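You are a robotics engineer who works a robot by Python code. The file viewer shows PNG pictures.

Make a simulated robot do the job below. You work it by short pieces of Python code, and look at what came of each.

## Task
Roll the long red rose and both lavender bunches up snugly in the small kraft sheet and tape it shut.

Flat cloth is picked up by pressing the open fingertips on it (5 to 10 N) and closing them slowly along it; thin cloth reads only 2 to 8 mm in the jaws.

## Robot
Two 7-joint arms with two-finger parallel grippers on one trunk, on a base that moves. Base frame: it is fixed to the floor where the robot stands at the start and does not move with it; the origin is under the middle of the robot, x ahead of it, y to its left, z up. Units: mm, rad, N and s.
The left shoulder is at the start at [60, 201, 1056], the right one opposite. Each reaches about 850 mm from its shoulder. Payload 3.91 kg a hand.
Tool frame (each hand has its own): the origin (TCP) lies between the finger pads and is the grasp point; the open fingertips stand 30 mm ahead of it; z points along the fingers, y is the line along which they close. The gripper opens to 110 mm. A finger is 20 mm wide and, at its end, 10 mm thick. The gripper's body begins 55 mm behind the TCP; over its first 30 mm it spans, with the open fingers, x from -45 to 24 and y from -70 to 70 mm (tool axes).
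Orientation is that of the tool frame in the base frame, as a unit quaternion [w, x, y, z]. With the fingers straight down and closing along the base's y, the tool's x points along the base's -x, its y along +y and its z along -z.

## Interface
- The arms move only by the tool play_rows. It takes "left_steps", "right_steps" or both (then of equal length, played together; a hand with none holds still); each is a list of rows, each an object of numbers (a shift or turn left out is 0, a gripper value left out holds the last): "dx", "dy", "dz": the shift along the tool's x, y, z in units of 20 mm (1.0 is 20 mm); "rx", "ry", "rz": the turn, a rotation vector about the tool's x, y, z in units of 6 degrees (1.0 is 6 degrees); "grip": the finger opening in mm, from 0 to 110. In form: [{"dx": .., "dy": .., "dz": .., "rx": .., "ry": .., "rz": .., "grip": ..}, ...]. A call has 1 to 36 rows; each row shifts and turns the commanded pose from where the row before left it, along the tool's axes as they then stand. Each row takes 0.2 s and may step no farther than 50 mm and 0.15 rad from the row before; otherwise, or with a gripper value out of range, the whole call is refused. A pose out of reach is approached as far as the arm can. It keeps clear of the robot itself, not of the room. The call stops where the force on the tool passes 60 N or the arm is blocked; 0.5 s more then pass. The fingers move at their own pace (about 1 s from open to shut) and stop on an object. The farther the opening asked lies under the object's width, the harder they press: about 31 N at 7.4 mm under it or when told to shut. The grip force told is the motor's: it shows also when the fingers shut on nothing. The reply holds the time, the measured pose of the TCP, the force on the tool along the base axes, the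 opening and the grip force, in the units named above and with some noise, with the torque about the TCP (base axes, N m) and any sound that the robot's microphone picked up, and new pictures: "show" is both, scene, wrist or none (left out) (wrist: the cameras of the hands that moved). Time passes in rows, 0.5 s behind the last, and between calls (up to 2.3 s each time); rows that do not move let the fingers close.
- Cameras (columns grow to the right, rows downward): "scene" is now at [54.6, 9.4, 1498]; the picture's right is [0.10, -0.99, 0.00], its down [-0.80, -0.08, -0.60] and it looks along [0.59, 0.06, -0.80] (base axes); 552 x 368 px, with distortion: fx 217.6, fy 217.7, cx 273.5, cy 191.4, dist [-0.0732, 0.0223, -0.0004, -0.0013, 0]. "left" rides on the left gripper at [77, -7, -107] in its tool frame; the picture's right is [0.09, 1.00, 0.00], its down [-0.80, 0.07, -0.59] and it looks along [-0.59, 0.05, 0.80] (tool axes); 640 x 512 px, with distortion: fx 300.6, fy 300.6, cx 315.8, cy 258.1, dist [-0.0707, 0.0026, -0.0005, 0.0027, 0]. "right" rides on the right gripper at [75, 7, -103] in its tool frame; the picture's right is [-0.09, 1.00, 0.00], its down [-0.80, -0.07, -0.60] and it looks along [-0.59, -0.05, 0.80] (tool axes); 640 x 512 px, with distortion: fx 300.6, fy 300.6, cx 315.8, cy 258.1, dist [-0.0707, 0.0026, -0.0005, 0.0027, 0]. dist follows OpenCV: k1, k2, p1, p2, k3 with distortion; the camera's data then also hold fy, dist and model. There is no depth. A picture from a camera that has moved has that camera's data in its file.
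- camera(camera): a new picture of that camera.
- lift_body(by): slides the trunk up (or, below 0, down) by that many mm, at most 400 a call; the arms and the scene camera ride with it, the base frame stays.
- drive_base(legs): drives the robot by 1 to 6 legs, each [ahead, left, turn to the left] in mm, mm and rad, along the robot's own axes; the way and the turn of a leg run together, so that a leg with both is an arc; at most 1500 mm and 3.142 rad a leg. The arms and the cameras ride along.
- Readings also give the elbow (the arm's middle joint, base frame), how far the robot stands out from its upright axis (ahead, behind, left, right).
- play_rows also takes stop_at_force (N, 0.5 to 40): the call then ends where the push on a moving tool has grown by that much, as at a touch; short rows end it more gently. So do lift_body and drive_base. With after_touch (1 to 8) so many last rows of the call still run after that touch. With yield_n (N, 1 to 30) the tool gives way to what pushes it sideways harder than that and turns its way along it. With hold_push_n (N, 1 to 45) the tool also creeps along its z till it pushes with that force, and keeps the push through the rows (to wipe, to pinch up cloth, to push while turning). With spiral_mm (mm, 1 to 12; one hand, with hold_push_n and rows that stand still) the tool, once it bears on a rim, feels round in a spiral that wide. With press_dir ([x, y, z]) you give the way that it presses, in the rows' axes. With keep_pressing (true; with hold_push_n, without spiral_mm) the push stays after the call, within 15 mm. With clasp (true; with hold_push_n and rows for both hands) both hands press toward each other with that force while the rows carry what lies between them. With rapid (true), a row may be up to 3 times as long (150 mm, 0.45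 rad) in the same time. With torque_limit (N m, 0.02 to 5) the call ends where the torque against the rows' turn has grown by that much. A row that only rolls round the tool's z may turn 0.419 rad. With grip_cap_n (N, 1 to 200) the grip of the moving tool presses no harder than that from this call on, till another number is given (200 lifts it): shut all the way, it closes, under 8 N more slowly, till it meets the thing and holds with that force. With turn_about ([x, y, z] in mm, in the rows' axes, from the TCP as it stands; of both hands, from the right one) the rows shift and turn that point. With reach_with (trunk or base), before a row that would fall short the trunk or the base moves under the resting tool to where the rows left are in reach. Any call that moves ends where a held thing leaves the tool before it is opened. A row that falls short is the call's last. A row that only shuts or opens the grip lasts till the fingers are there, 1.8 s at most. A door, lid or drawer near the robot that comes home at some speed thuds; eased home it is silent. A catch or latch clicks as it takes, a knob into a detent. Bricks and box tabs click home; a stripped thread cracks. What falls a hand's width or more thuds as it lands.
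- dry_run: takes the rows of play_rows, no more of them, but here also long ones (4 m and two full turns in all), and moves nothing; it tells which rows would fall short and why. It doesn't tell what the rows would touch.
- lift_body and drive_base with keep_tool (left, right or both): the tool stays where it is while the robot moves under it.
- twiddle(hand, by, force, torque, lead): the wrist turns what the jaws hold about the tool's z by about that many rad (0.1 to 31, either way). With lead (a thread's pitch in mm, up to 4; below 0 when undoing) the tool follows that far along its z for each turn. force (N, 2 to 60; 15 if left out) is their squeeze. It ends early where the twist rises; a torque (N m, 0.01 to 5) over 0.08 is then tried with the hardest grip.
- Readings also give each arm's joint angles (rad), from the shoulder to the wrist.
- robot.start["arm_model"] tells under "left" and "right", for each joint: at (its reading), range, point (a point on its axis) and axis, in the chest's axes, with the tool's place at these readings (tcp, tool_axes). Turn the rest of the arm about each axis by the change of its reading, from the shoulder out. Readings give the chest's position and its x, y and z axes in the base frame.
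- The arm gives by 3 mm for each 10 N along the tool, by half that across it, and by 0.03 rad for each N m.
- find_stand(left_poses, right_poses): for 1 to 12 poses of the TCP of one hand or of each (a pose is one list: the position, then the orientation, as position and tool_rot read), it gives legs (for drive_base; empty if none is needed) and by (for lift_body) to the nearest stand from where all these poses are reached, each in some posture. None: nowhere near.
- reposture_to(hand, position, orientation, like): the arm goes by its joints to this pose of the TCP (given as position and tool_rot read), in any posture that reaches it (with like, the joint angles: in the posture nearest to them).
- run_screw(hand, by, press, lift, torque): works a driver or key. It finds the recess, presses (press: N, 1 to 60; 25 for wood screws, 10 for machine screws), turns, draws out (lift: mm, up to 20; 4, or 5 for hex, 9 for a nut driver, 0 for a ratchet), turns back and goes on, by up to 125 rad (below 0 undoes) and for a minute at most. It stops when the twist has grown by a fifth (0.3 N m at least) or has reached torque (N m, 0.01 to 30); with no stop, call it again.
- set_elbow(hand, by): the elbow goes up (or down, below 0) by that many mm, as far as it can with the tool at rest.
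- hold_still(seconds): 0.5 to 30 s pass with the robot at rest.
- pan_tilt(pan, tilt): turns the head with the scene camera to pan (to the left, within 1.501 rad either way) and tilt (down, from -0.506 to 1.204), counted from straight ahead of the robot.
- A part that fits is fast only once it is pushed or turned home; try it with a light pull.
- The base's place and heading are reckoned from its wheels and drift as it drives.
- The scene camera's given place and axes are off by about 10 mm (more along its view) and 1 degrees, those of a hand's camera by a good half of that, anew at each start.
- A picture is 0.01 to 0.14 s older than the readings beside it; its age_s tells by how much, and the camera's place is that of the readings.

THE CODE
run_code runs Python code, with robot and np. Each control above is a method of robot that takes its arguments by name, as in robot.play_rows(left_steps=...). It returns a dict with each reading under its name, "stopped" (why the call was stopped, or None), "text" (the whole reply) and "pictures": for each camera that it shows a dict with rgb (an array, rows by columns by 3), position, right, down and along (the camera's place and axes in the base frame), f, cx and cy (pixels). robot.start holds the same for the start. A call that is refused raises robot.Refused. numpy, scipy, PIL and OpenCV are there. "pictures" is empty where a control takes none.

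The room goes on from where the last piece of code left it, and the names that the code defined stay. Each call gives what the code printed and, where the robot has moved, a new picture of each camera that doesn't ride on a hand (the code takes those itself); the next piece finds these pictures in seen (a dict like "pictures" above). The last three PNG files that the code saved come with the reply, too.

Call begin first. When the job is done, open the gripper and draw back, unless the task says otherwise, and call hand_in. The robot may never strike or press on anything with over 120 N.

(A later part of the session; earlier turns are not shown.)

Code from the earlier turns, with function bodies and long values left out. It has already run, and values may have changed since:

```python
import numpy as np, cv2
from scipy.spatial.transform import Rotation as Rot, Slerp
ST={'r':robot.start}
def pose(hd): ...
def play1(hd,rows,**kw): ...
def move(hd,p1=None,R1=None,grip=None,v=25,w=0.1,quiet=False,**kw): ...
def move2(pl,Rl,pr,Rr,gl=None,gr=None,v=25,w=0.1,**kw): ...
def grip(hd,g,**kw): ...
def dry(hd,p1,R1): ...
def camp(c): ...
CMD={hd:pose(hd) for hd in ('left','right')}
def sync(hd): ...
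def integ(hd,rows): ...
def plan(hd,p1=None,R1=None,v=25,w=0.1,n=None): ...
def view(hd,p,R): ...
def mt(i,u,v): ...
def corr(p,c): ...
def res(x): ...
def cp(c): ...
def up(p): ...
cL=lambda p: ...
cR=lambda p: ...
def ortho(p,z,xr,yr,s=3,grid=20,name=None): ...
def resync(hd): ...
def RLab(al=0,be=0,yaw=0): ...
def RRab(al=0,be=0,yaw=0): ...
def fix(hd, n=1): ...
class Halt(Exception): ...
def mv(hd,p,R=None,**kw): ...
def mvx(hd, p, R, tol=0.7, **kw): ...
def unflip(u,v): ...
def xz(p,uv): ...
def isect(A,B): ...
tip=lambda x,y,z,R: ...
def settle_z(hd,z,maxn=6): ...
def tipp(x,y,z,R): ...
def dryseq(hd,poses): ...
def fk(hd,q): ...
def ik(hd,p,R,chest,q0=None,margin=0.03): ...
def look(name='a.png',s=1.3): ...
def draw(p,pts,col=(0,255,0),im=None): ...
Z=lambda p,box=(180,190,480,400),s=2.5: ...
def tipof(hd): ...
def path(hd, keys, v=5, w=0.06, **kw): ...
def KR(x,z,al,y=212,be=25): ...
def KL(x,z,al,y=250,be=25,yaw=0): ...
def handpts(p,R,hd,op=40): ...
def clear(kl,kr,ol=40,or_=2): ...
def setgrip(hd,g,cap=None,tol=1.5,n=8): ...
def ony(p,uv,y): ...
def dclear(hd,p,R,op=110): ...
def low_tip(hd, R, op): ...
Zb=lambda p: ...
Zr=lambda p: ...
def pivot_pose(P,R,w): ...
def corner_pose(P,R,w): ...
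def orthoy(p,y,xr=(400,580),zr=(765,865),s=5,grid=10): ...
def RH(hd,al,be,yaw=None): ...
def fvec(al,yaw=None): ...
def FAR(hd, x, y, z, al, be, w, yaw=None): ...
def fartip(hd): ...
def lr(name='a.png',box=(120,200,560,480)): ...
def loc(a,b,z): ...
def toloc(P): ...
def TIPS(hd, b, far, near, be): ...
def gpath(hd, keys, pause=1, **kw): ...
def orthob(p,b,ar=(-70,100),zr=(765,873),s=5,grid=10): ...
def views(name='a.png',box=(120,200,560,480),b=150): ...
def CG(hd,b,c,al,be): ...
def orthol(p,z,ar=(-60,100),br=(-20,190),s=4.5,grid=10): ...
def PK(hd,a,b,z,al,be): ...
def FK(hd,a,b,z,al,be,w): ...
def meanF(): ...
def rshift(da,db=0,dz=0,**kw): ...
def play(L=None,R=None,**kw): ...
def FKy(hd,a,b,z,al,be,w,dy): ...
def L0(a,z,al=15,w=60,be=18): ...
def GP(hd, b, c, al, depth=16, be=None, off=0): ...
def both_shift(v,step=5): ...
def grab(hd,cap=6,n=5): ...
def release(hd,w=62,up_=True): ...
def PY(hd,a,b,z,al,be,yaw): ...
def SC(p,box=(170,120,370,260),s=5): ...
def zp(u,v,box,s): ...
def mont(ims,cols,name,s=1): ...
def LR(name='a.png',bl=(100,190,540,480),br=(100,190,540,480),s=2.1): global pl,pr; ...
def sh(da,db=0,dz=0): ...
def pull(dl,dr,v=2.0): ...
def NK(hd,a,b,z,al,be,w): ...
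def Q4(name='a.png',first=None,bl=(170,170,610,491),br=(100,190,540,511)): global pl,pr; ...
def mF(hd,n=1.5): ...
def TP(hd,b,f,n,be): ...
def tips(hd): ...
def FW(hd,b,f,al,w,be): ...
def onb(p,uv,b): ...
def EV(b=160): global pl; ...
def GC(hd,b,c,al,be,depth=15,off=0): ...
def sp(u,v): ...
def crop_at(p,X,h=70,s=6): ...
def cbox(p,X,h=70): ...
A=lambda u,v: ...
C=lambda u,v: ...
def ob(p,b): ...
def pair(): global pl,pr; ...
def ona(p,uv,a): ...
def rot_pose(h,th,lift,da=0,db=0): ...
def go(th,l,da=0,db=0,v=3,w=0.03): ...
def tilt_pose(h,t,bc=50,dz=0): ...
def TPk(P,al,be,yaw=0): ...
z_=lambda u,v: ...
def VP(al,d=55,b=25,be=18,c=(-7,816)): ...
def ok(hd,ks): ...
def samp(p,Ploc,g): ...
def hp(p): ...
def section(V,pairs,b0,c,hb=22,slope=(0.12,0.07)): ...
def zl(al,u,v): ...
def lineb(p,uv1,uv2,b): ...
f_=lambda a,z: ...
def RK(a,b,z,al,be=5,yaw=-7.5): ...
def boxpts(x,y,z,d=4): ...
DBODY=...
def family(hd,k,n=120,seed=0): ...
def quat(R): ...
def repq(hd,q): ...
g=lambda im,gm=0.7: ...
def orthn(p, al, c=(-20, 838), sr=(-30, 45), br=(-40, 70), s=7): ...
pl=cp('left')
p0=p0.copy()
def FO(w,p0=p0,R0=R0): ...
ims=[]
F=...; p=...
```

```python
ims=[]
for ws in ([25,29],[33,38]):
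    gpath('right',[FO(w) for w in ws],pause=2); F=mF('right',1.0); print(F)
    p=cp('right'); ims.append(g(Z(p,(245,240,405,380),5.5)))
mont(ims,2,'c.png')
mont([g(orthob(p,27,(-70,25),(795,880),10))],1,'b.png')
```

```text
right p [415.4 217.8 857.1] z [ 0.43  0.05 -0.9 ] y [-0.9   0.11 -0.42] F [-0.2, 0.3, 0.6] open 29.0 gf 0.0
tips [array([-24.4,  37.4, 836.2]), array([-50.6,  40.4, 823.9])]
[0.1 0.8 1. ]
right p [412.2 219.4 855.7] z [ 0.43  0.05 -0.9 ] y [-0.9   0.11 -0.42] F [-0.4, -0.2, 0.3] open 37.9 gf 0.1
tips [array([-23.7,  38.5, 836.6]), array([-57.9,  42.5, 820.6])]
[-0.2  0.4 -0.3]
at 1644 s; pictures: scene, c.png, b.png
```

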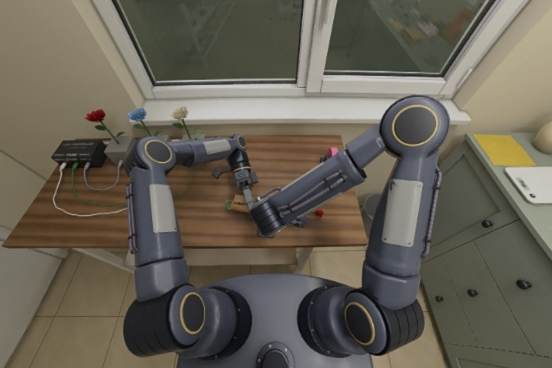

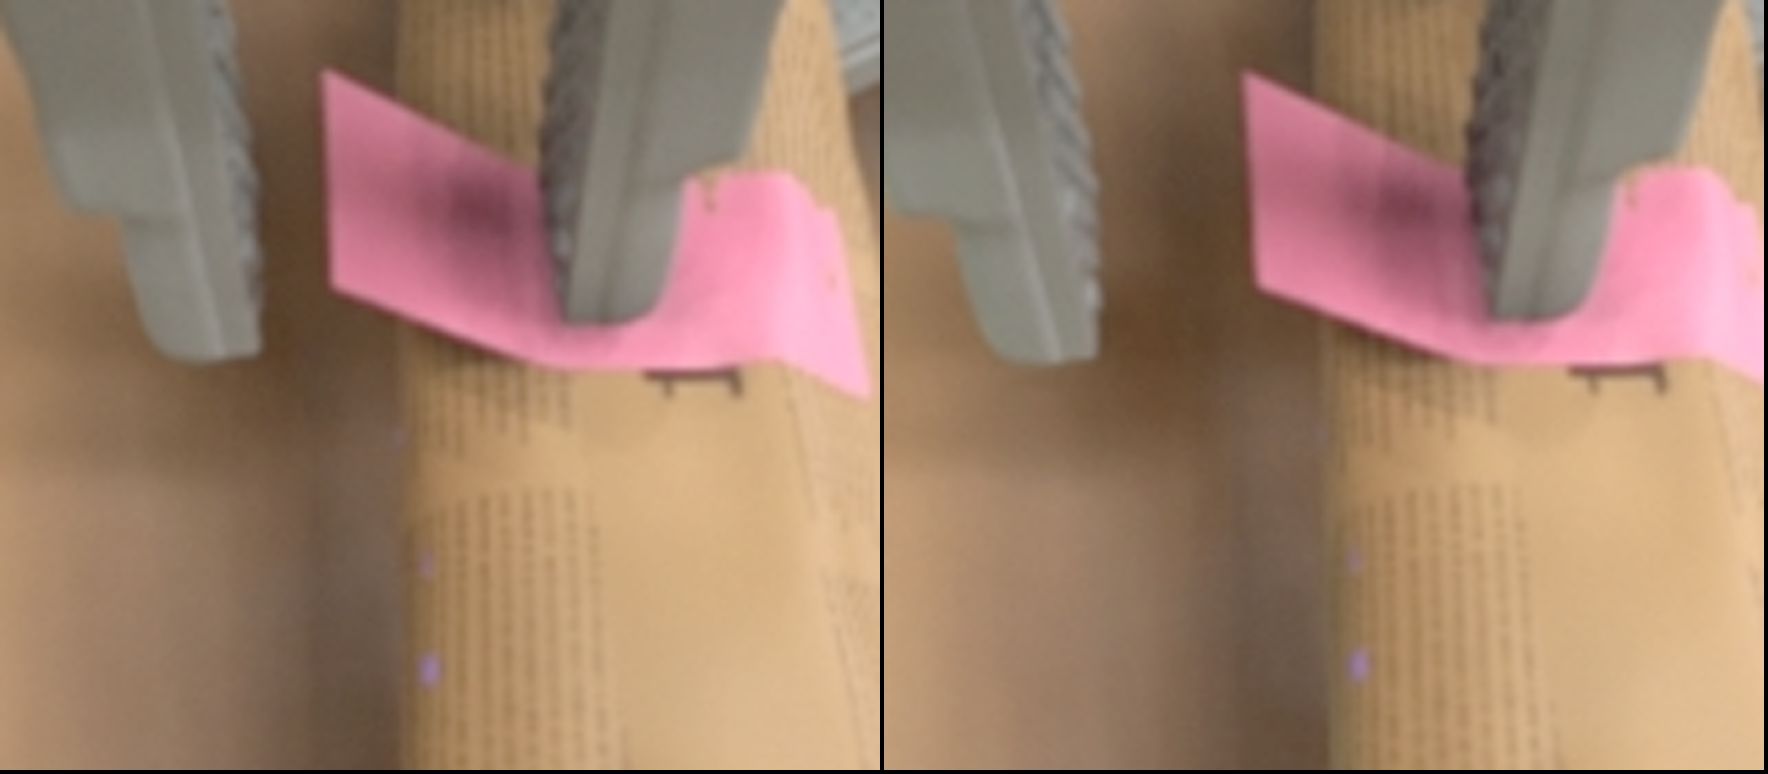

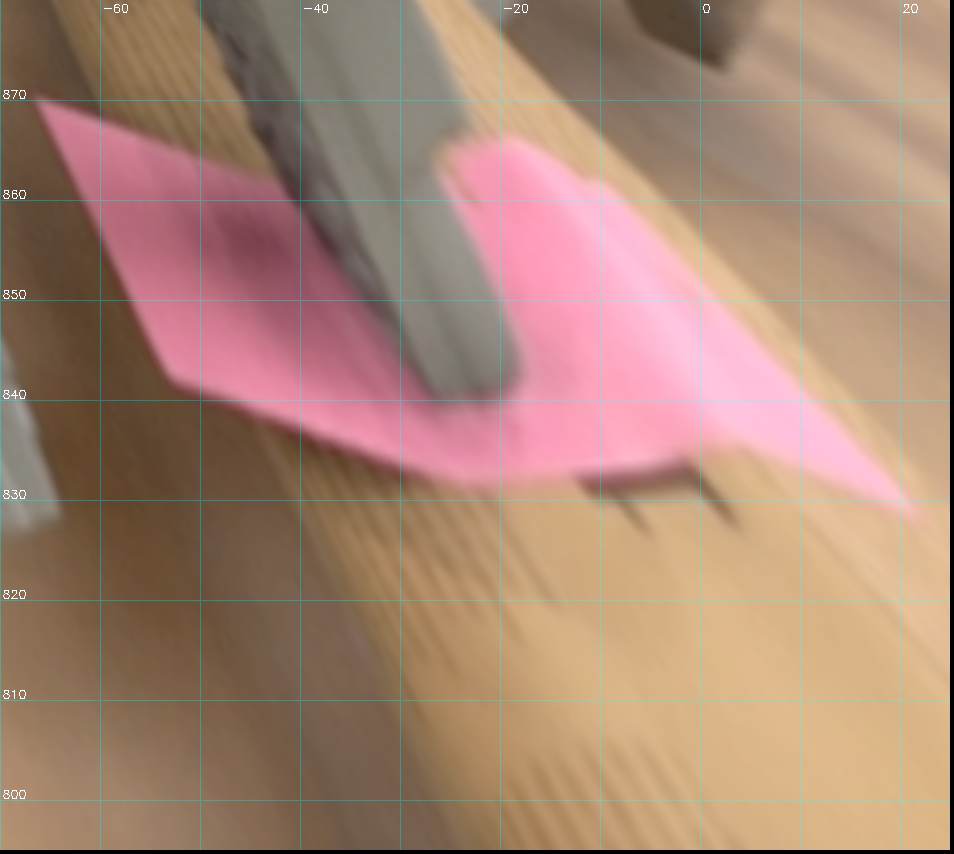

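```python
def FI(a,b,z,al,w,be=6,yaw=-7.5):
    R=RRab(al,be,yaw); return loc(a,b,z)-30*R[:,2]+w/2*R[:,1],R
print(toloc(CMD['right'][0]+30*CMD['right'][1][:,2]-19*CMD['right'][1][:,1]))
ims=[]
for a,z in ((-28,832.5),(-33,828),(-37.5,822.5)):
    r=path('right',[FI(a,38.8,z,25,38)],v=2); F=mF('right',1.5); print(tips('right')[0],F)
    p=cp('right'); ims.append(g(Z(p,(270,240,420,420),4.1)))
    if np.linalg.norm(F)>4: break
mont(ims,3,'c.png')
```

```text
[-22.8  38.1 836.2]
right p [406.  219.6 852.2] z [ 0.43  0.05 -0.9 ] y [-0.9   0.11 -0.42] F [0.2, 0.1, -0.3] open 37.9 gf 0.0
[-29.8  38.5 833.1] [ 0.2 -0.6  0.2]
right p [402.  220.3 846.6] z [ 0.43  0.05 -0.9 ] y [-0.9   0.11 -0.42] F [0.0, -0.6, 1.1] open 37.9 gf 0.1
[-33.8  39.2 827.5] [ 0.1 -0.5  0.1]
right p [395.6 219.1 841.3] z [ 0.43  0.05 -0.9 ] y [-0.9   0.11 -0.42] F [-0.6, -0.5, 1.3] open 37.9 gf 0.6
[-40.2  38.1 822.2] [-0.   0.5  1.9]
at 1652 s; pictures: scene, c.png
```

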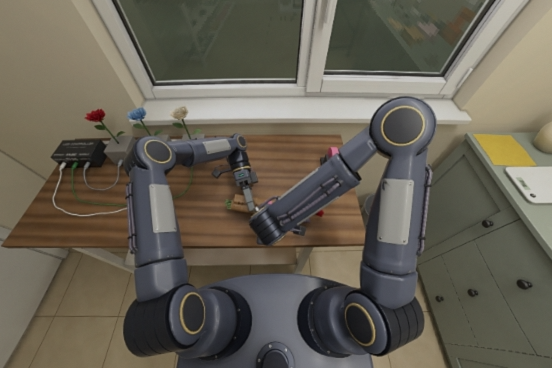

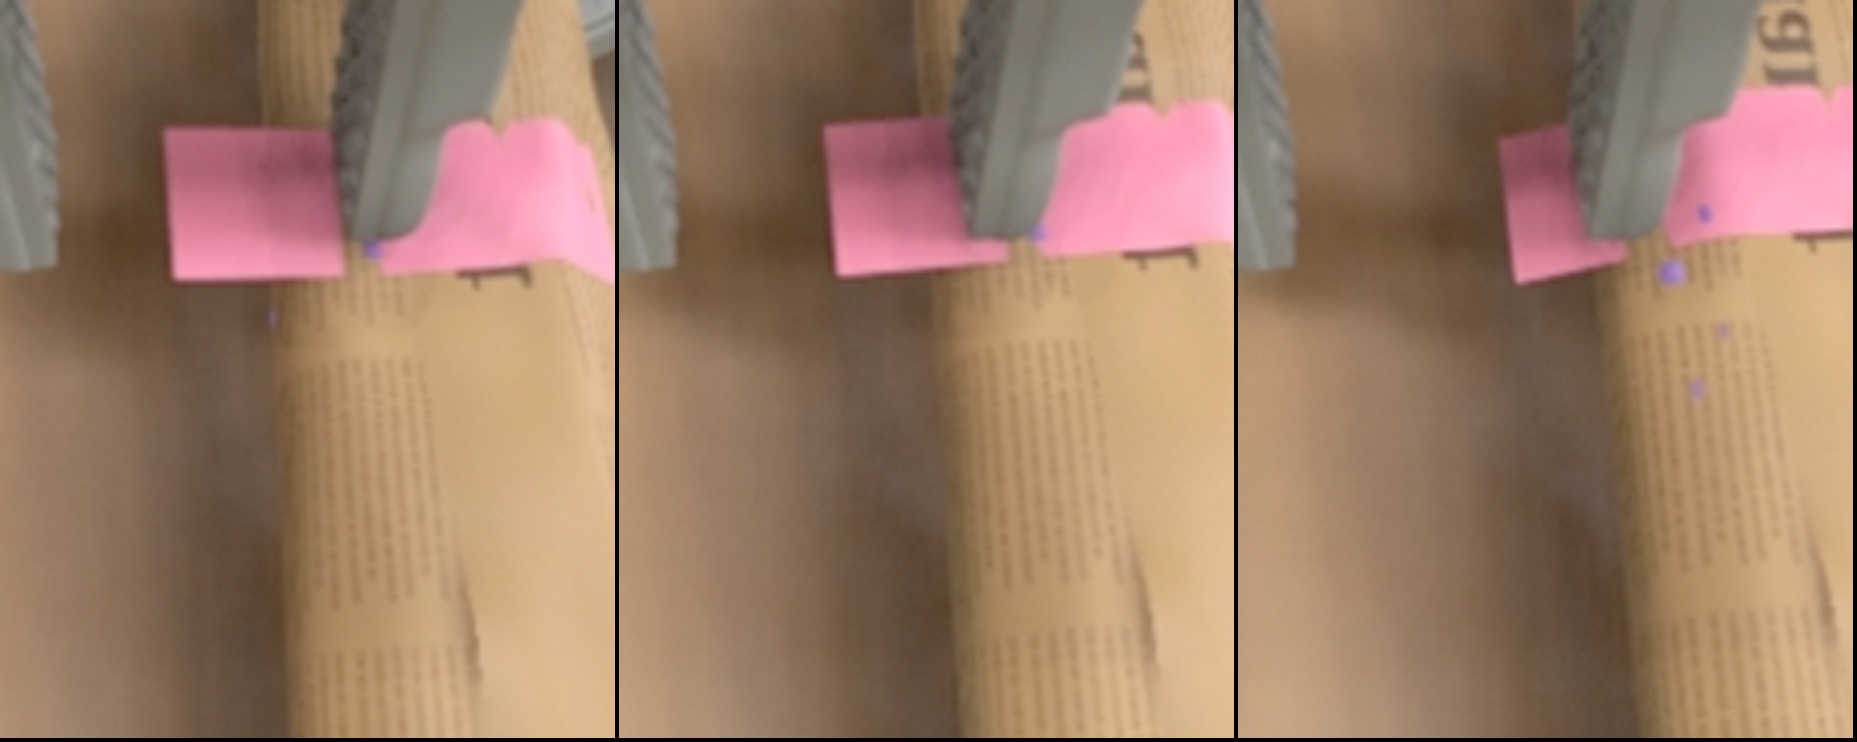

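```python
p=cp('right'); pl=cp('left'); ps=cp('scene')
mont([g(Z(p,(220,190,470,510),2.9)),g(Z(pl,(200,170,560,500),2.8))],2,'c.png')
mont([g(orthob(p,26,(-70,25),(790,875),10))],1,'b.png'); print(ST['r']['left_opening'],ST['r']['left_gripper_force'],mF('left'))
```

```text
41.8 7.1 [ 0.8  0.6 -1.1]
at 1653 s; pictures: scene, c.png, b.png
```

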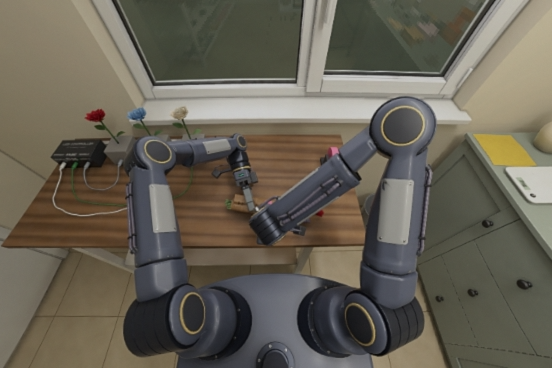

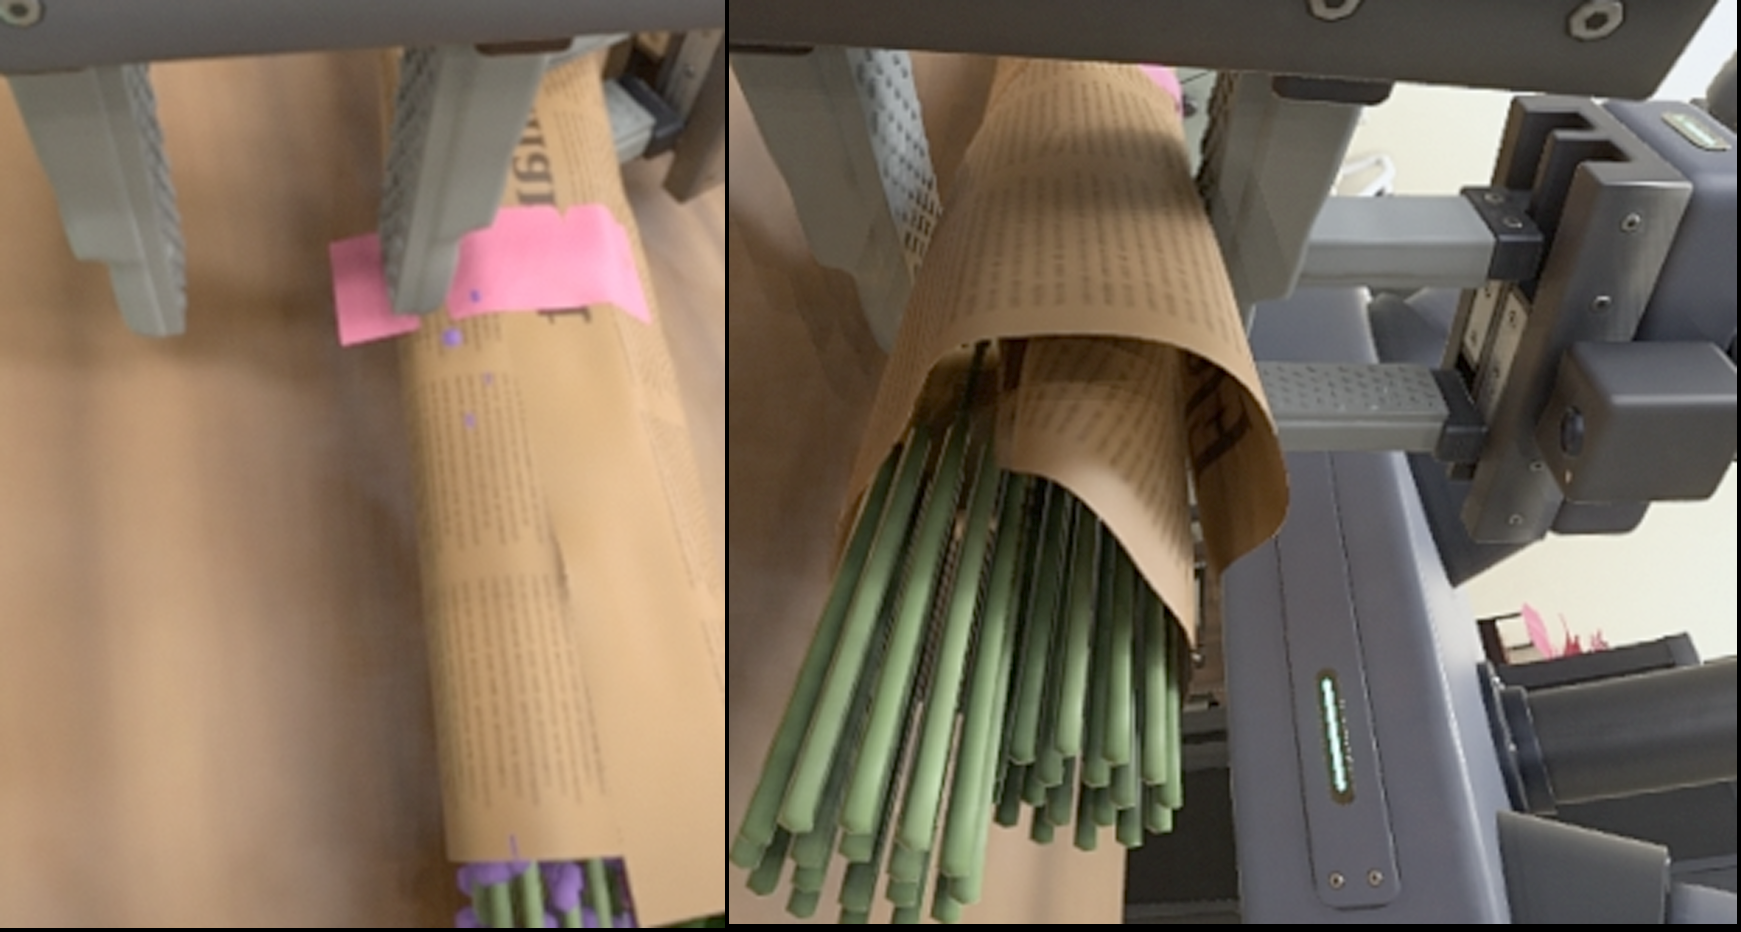

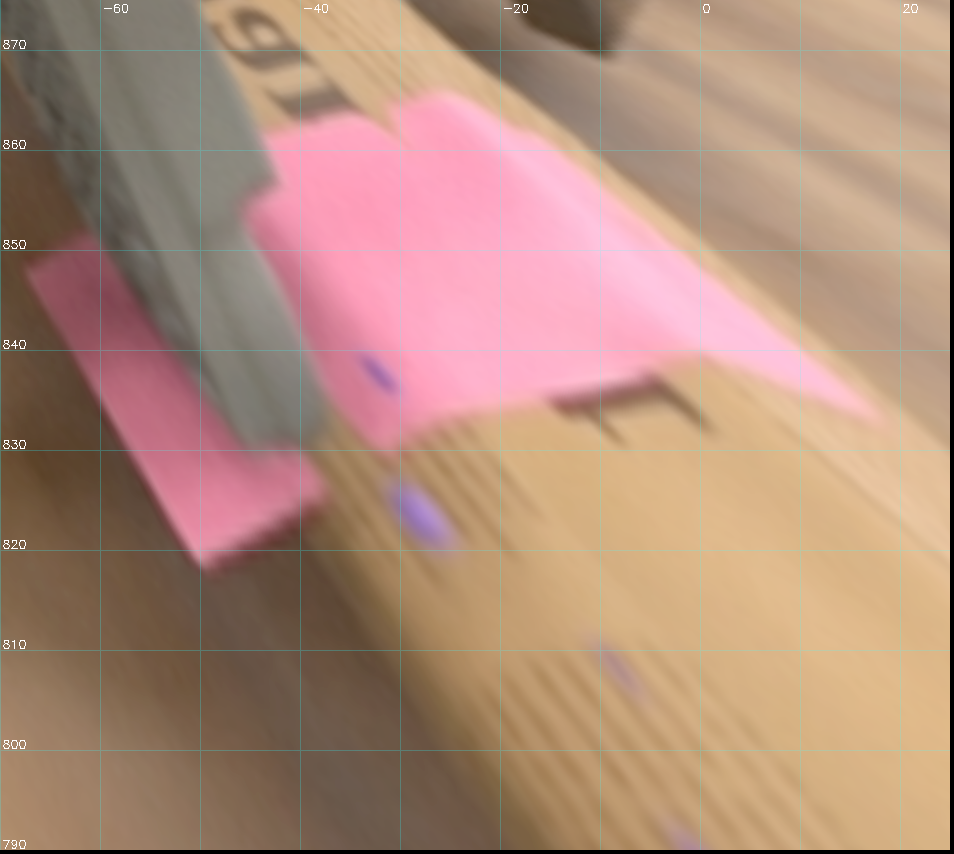

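```python
gpath('right',[FI(-37.5,38.8,822.5,25,w)+(w,) for w in (34,30,26)],pause=1)
ims=[]
for a,z in ((-39,817),(-39,811),(-37.5,805.5)):
    k=FI(a,38.8,z,25,26); print(clear(pose('left'),k,42,26))
    r=path('right',[k],v=2); F=mF('right',1.5); print(tips('right')[0],F)
    p=cp('right'); ims.append(g(Z(p,(270,240,420,420),4.1)))
    if np.linalg.norm(F)>4: break
mont(ims,3,'c.png')
```

```text
right p [402.4 219.6 844.2] z [ 0.43  0.05 -0.9 ] y [-0.9   0.12 -0.42] F [-1.0, 0.2, -0.6] open 26.1 gf 0.2
tips [array([-38.8,  39.4, 822.6]), array([-62.5,  42.2, 811.7])]
(32.6, 6.4, 20.8)
right p [401.2 219.8 839.5] z [ 0.43  0.05 -0.9 ] y [-0.9   0.11 -0.42] F [-0.7, -0.1, 1.1] open 26.0 gf 0.0
[-40.4  38.9 817.4] [-1.   1.7  1.4]
(33.1, 6.1, 14.8)
right p [400.8 219.1 832. ] z [ 0.43  0.05 -0.9 ] y [-0.9   0.11 -0.42] F [-1.0, -0.1, 0.1] open 26.0 gf 0.1
[-40.5  38.8 810.4] [ 0.2 -0.3 -0.4]
(33.9, 6.6, 9.3)
right p [403.4 220.  825.7] z [ 0.43  0.06 -0.9 ] y [-0.9   0.12 -0.42] F [-1.4, 0.6, 0.5] open 25.8 gf 0.0
[-38.2  39.8 803.9] [-2.6 -1.   0.4]
at 1662 s; pictures: scene, c.png
```

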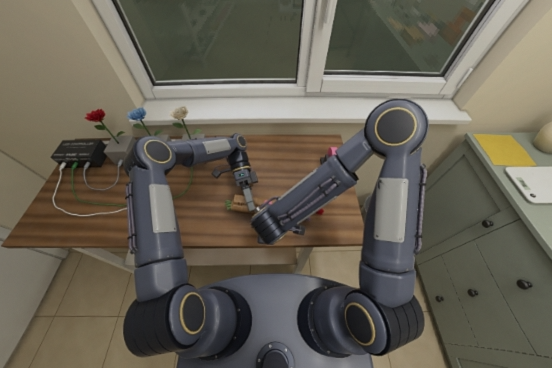

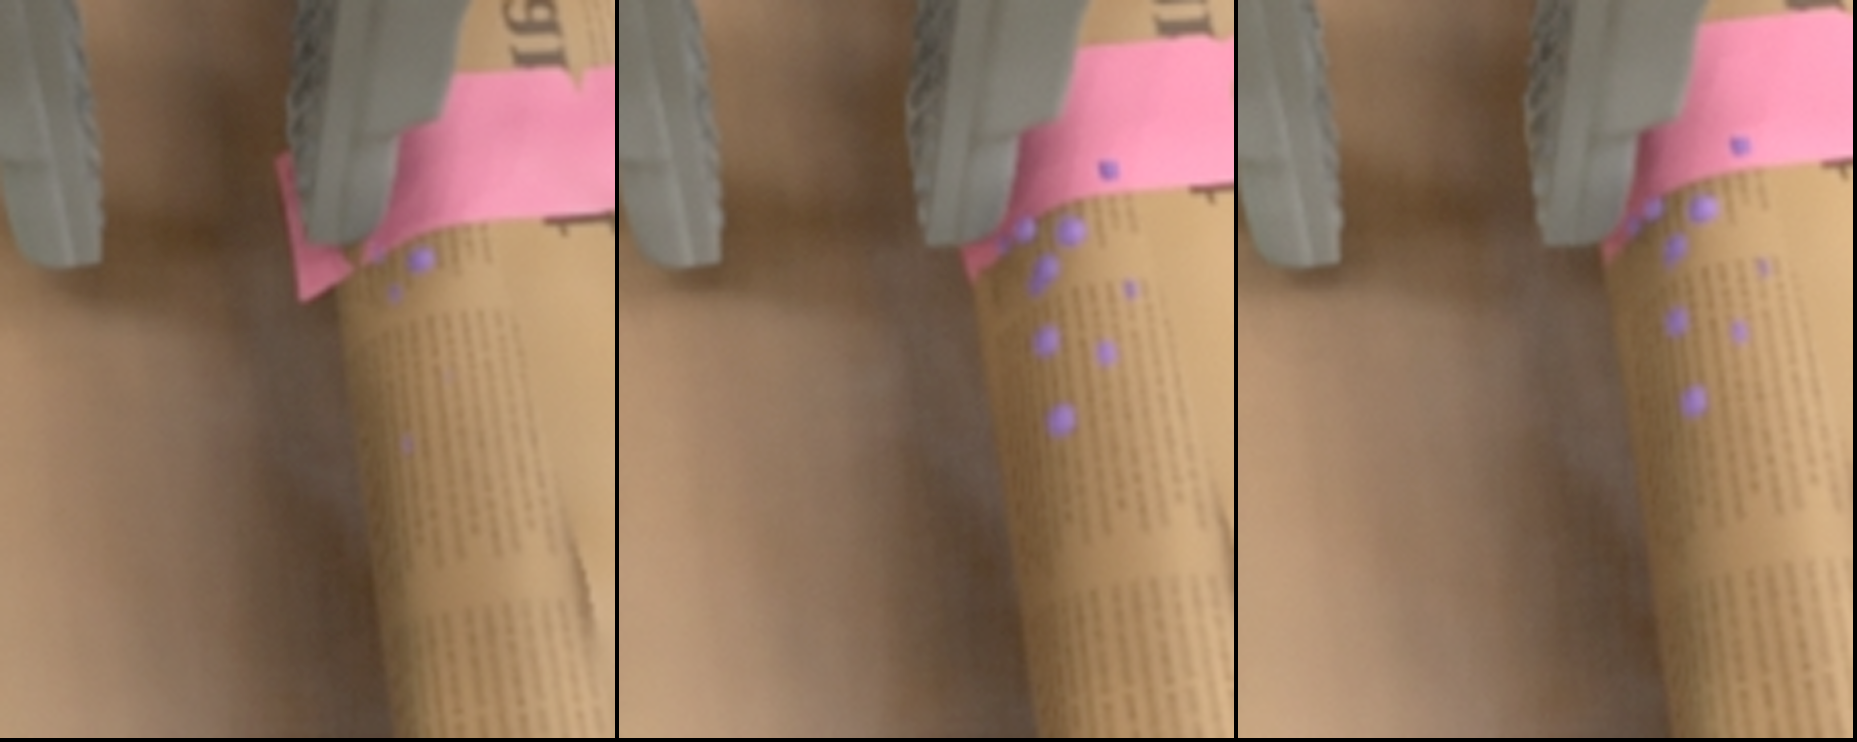

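```python
path('right',[FI(-46,38.8,808,25,26),FI(-52,38,825,30,26)],v=3)
robot.hold_still(seconds=1); p1=cp('right')
ks=[FI(-55,25,850,40,26)]
print(ok('right',ks)); path('right',ks,v=6); robot.hold_still(seconds=1); p2=cp('right')
pl=cp('left')
mont([g(Z(p1,(260,190,470,510),2.9)),g(Z(p2,(240,190,450,510),2.9)),g(Z(pl,(250,170,500,500),2.6))],3,'c.png')
```

```text
right p [387.3 217.5 844.5] z [ 0.5   0.04 -0.86] y [-0.86  0.11 -0.5 ] F [0.1, 0.0, 0.5] open 26.0 gf 0.1
OK
right p [382.  206.  865.9] z [ 0.65  0.03 -0.76] y [-0.76  0.09 -0.64] F [0.3, -0.1, -0.5] open 26.0 gf 0.1
at 1668 s; pictures: scene, c.png
```

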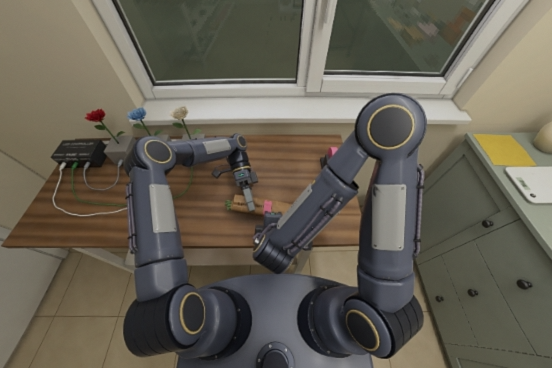

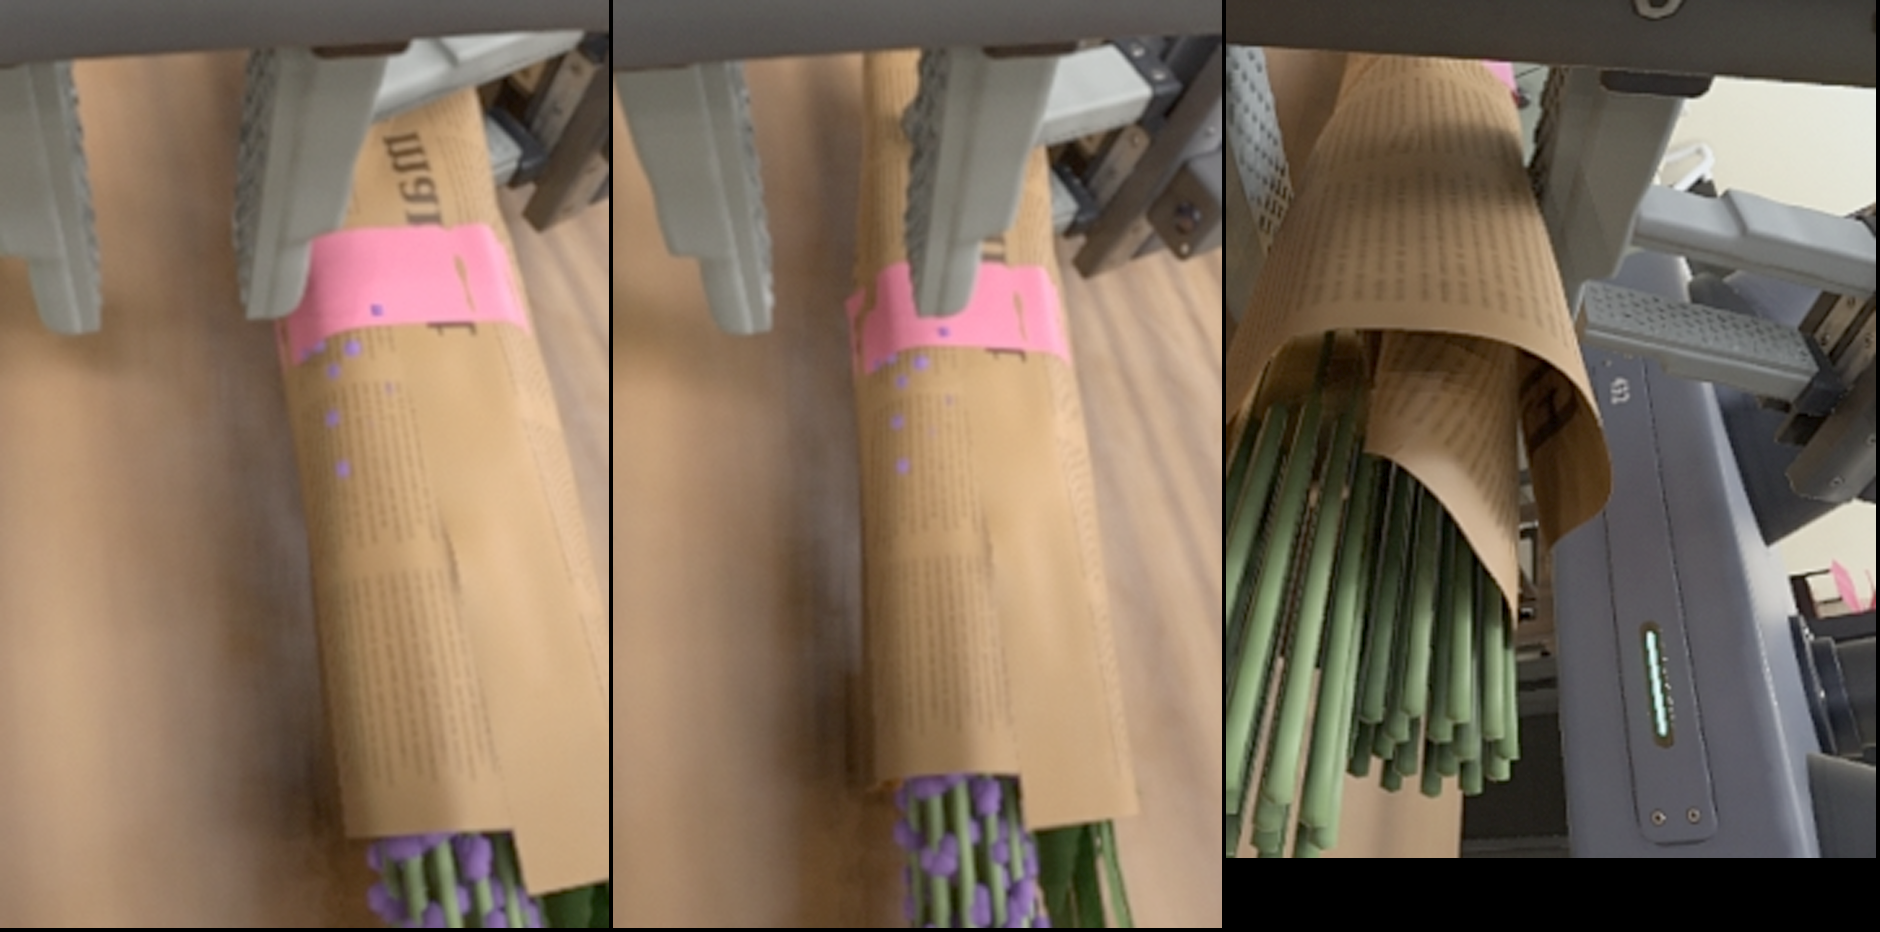

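```python
DISP=DBODY
ks=[FI(-45,10,880,25,26,be=12),(np.array([435,70,915.]),RRab(0,35)),(np.array([432,-10,870.]),RRab(0,48))]
o=ok('right',ks); print(o,[dclear('right',*k,110) for k in ks],[clear(pose('left'),k,42,110) for k in ks])
if o=='OK':
    path('right',ks[:2],v=10,w=0.08); setgrip('right',100); p1=cp('right')
    path('right',ks[2:],v=10,w=0.08); robot.hold_still(seconds=0.5); p2=cp('right')
    mont([g(Z(p1,(190,190,450,450),3.5)),g(Z(p2,(230,190,410,370),5))],2,'c.png')
    print(ST['r']['right_joint angles'])
```

```text
OK [214.2, 111.0, 77.0] [(66.8, 6.4, 65.2), (151.1, 6.4, 104.7), (229.8, 6.4, 62.5)]
right p [435.9  70.6 916.1] z [-0.    0.57 -0.82] y [-1. -0.  0.] F [0.9, 0.1, 0.1] open 26.0 gf 0.0
right open 99.8 gf 0.0
right p [432.8  -9.7 870.6] z [-0.01  0.74 -0.67] y [-1. -0.  0.] F [-0.6, 0.9, -0.5] open 99.8 gf 0.0
[1.381, 1.051, 1.365, 2.019, -0.648, 1.005, -1.312]
at 1678 s; pictures: scene, c.png
```

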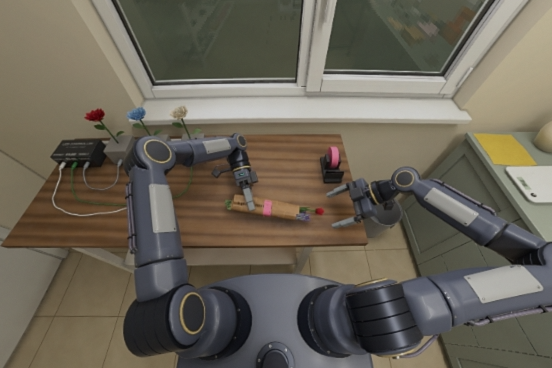

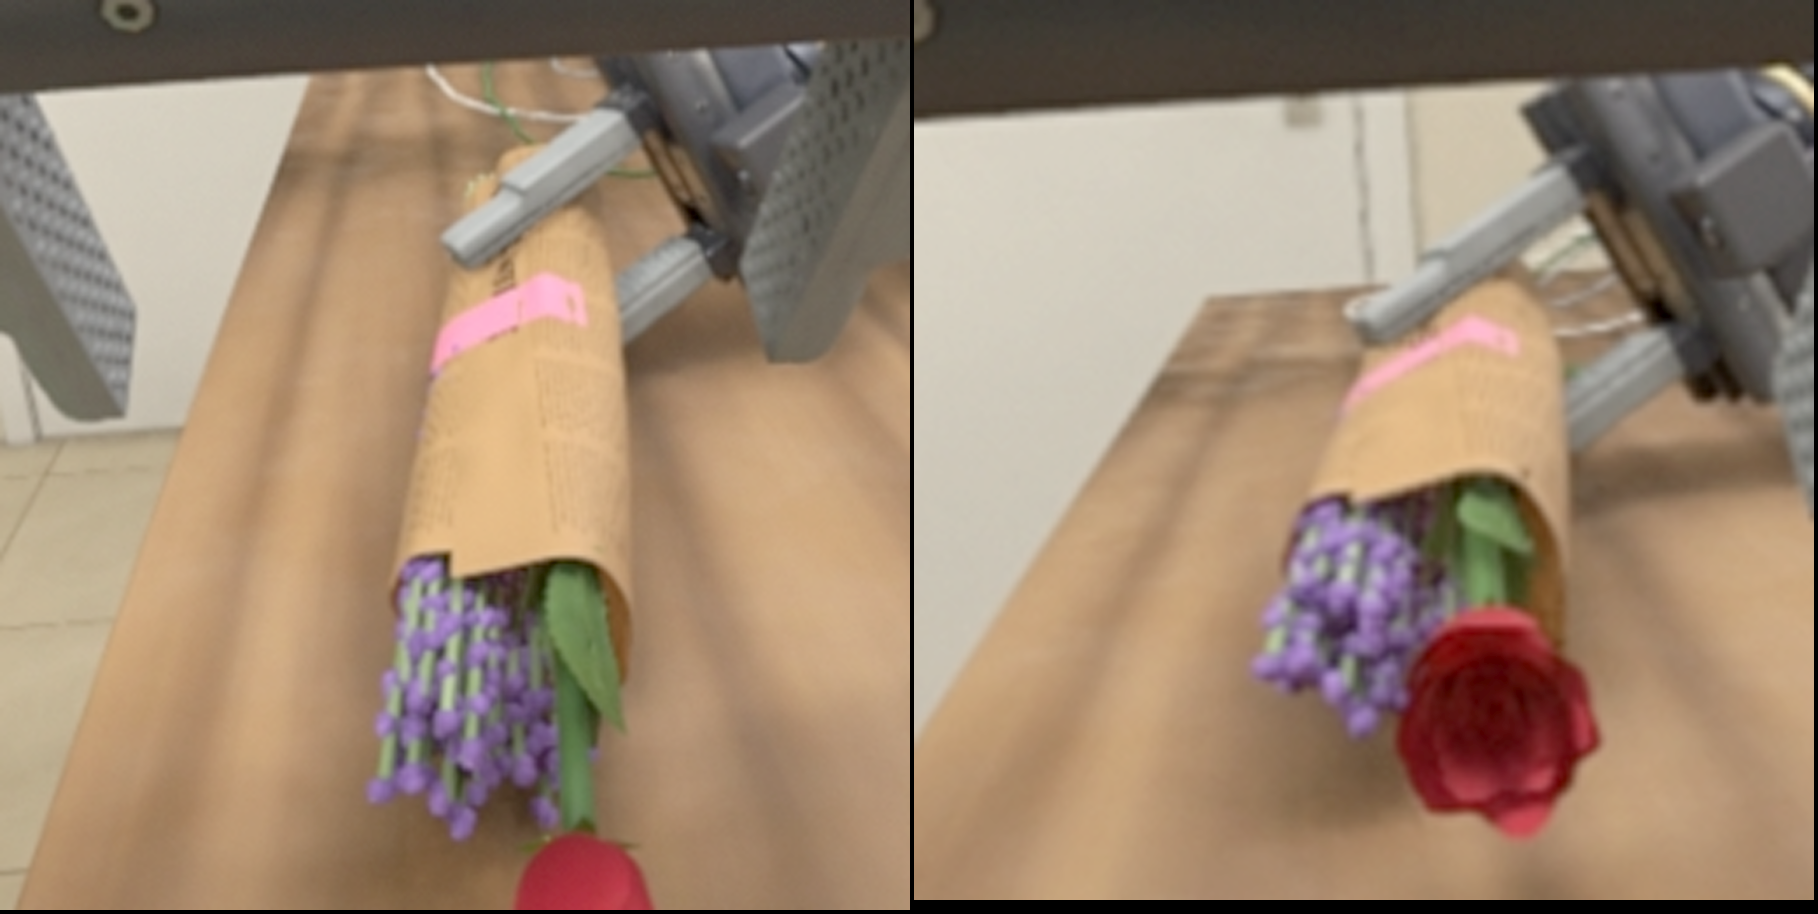

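```python
Cc=loc(-1,88,820); u=sh(0.13,1,0.06); u/=np.linalg.norm(u)
pL,RL_=CMD['left']; pL=pL.copy()
def LT(th,dz=0,da=0):
    M=Rot.from_rotvec(u*np.radians(-th)).as_matrix(); return Cc+M@(pL-Cc)+sh(da,0,dz),M@RL_
for th in (0,20,40,55,62):
    k=LT(th); print(th,k[0].round(1),k[1][:,2].round(2),k[1][:,1].round(2),clear(k,pose('right'),42,100),toloc(k[0]+30*k[1][:,2]))
print(ok('left',[LT(20,2),LT(40,2),LT(60,0),LT(60,-18)]))
print(ST['r']['left_joint angles'],ST['r']['left_elbow'])
```

```text
0 [484.7 276.1 828. ] [-0.85 -0.27 -0.45] [ 0.47 -0.   -0.88] (232.3, 4.5, 62.9) [ -7.1  88.  814.5]
20 [481.1 276.3 833.8] [-0.66 -0.28 -0.7 ] [ 0.74 -0.05 -0.67] (232.5, 9.5, 62.9) [ -4.9  87.8 812.7]
40 [475.7 276.8 837.9] [-0.39 -0.31 -0.87] [ 0.92 -0.1  -0.38] (233.1, 16.9, 62.9) [ -2.2  87.5 811.9]
55 [471.  277.3 839.7] [-0.16 -0.34 -0.93] [ 0.98 -0.12 -0.13] (234.4, 24.4, 62.9) [-1.000e-01  8.720e+01  8.118e+02]
62 [468.6 277.6 840.1] [-0.05 -0.35 -0.94] [ 0.99 -0.13 -0.  ] (235.4, 28.4, 62.9) [  0.9  87.1 812. ]
OK
[0.166, 1.26, 0.436, 1.169, -0.14, 1.768, -0.946] [440.8, 483.0, 1093.3]
at 1678 s; pictures: scene
```

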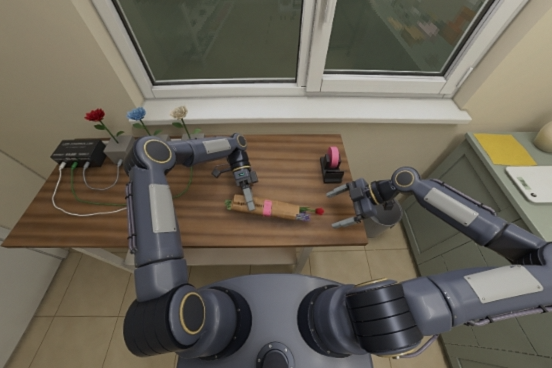

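```python
ims=[]
for keys in ([LT(15,1),LT(30,-2)],[LT(45,-6),LT(58,-10)]):
    r=path('left',keys,v=3,w=0.04); F=mF('left',1.0); print(F,ST['r']['left_opening'],ST['r']['left_gripper_force'],tips('left'))
    p=cp('right'); pl=cp('left'); ims+= [g(Z(p,(230,190,410,370),2.6)),g(Z(pl,(200,170,530,500),1.42))]
    if np.linalg.norm(F)>4: break
mont(ims,2,'c.png',1.3)
```

```text
left p [476.2 275.3 835.3] z [-0.53 -0.29 -0.8 ] y [ 0.84 -0.07 -0.53] F [0.3, 0.7, -0.8] open 41.7 gf 7.0
[-0.6 -0.3 -1.5] 41.7 6.9 [array([ 11.7,  85.1, 800.2]), array([-23.6,  87.8, 822.5])]
left p [467.7 276.  830.3] z [-0.1  -0.34 -0.93] y [ 0.99 -0.11 -0.07] F [0.5, 1.3, 0.1] open 41.6 gf 6.4
[-0.3 -0.  -0.6] 41.6 6.1 [array([ 19.1,  83.6, 800.7]), array([-22.2,  88. , 803.7])]
at 1687 s; pictures: scene, c.png
```

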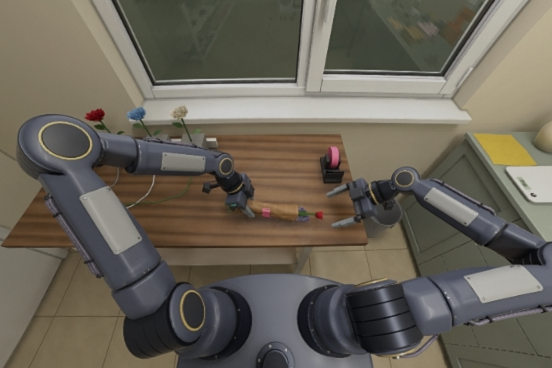

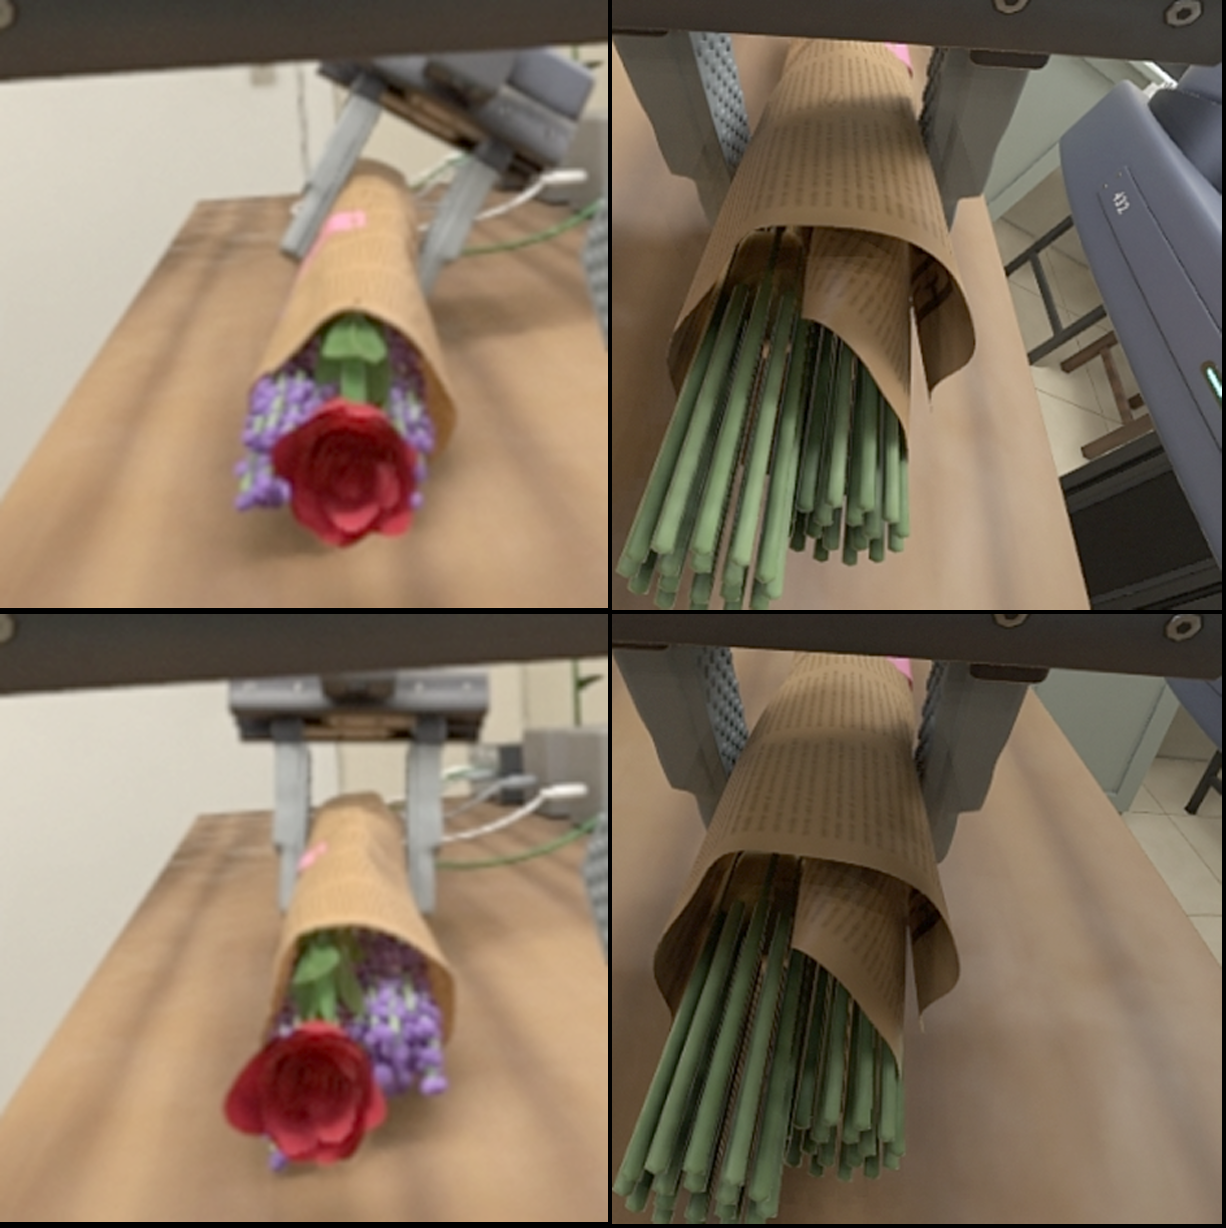

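```python
for th,dz in ((55,-15),(54,-19),(54,-22)):
    k=LT(th,dz); print(clear(k,pose('right'),42,100)[1])
    r=path('left',[k],v=2,w=0.03); F=mF('left',1.5); print(F,ST['r']['left_opening'],ST['r']['left_gripper_force'],tips('left'))
    if F[2]>1.5 or np.linalg.norm(F)>4: break
p=cp('right'); pl=cp('left')
mont([g(Z(p,(230,190,410,370),5)),g(Z(pl,(200,170,530,500),2.7))],2,'c.png')
```

```text
9.4
left p [468.4 274.6 824.8] z [-0.15 -0.34 -0.93] y [ 0.99 -0.11 -0.12] F [-0.3, 1.0, 0.4] open 41.6 gf 5.8
[-0.1  0.9  0.1] 41.6 6.1 [array([ 18.1,  82. , 794.9]), array([-23. ,  86.5, 799.8])]
4.9
left p [468.5 276.6 821.6] z [-0.17 -0.33 -0.93] y [ 0.98 -0.11 -0.14] F [0.4, 0.2, 0.3] open 41.6 gf 7.0
[-0.5 -0.3  0.3] 41.6 5.9 [array([ 17.6,  84.4, 790.9]), array([-23.4,  88.7, 796.6])]
1.9
left p [469.1 275.5 818.1] z [-0.17 -0.33 -0.93] y [ 0.98 -0.11 -0.14] F [0.1, -0.3, -0.4] open 41.6 gf 5.9
[-0.3 -0.7  0.2] 41.6 6.6 [array([ 18.2,  83.4, 787.5]), array([-22.8,  87.7, 793.2])]
at 1695 s; pictures: scene, c.png
```

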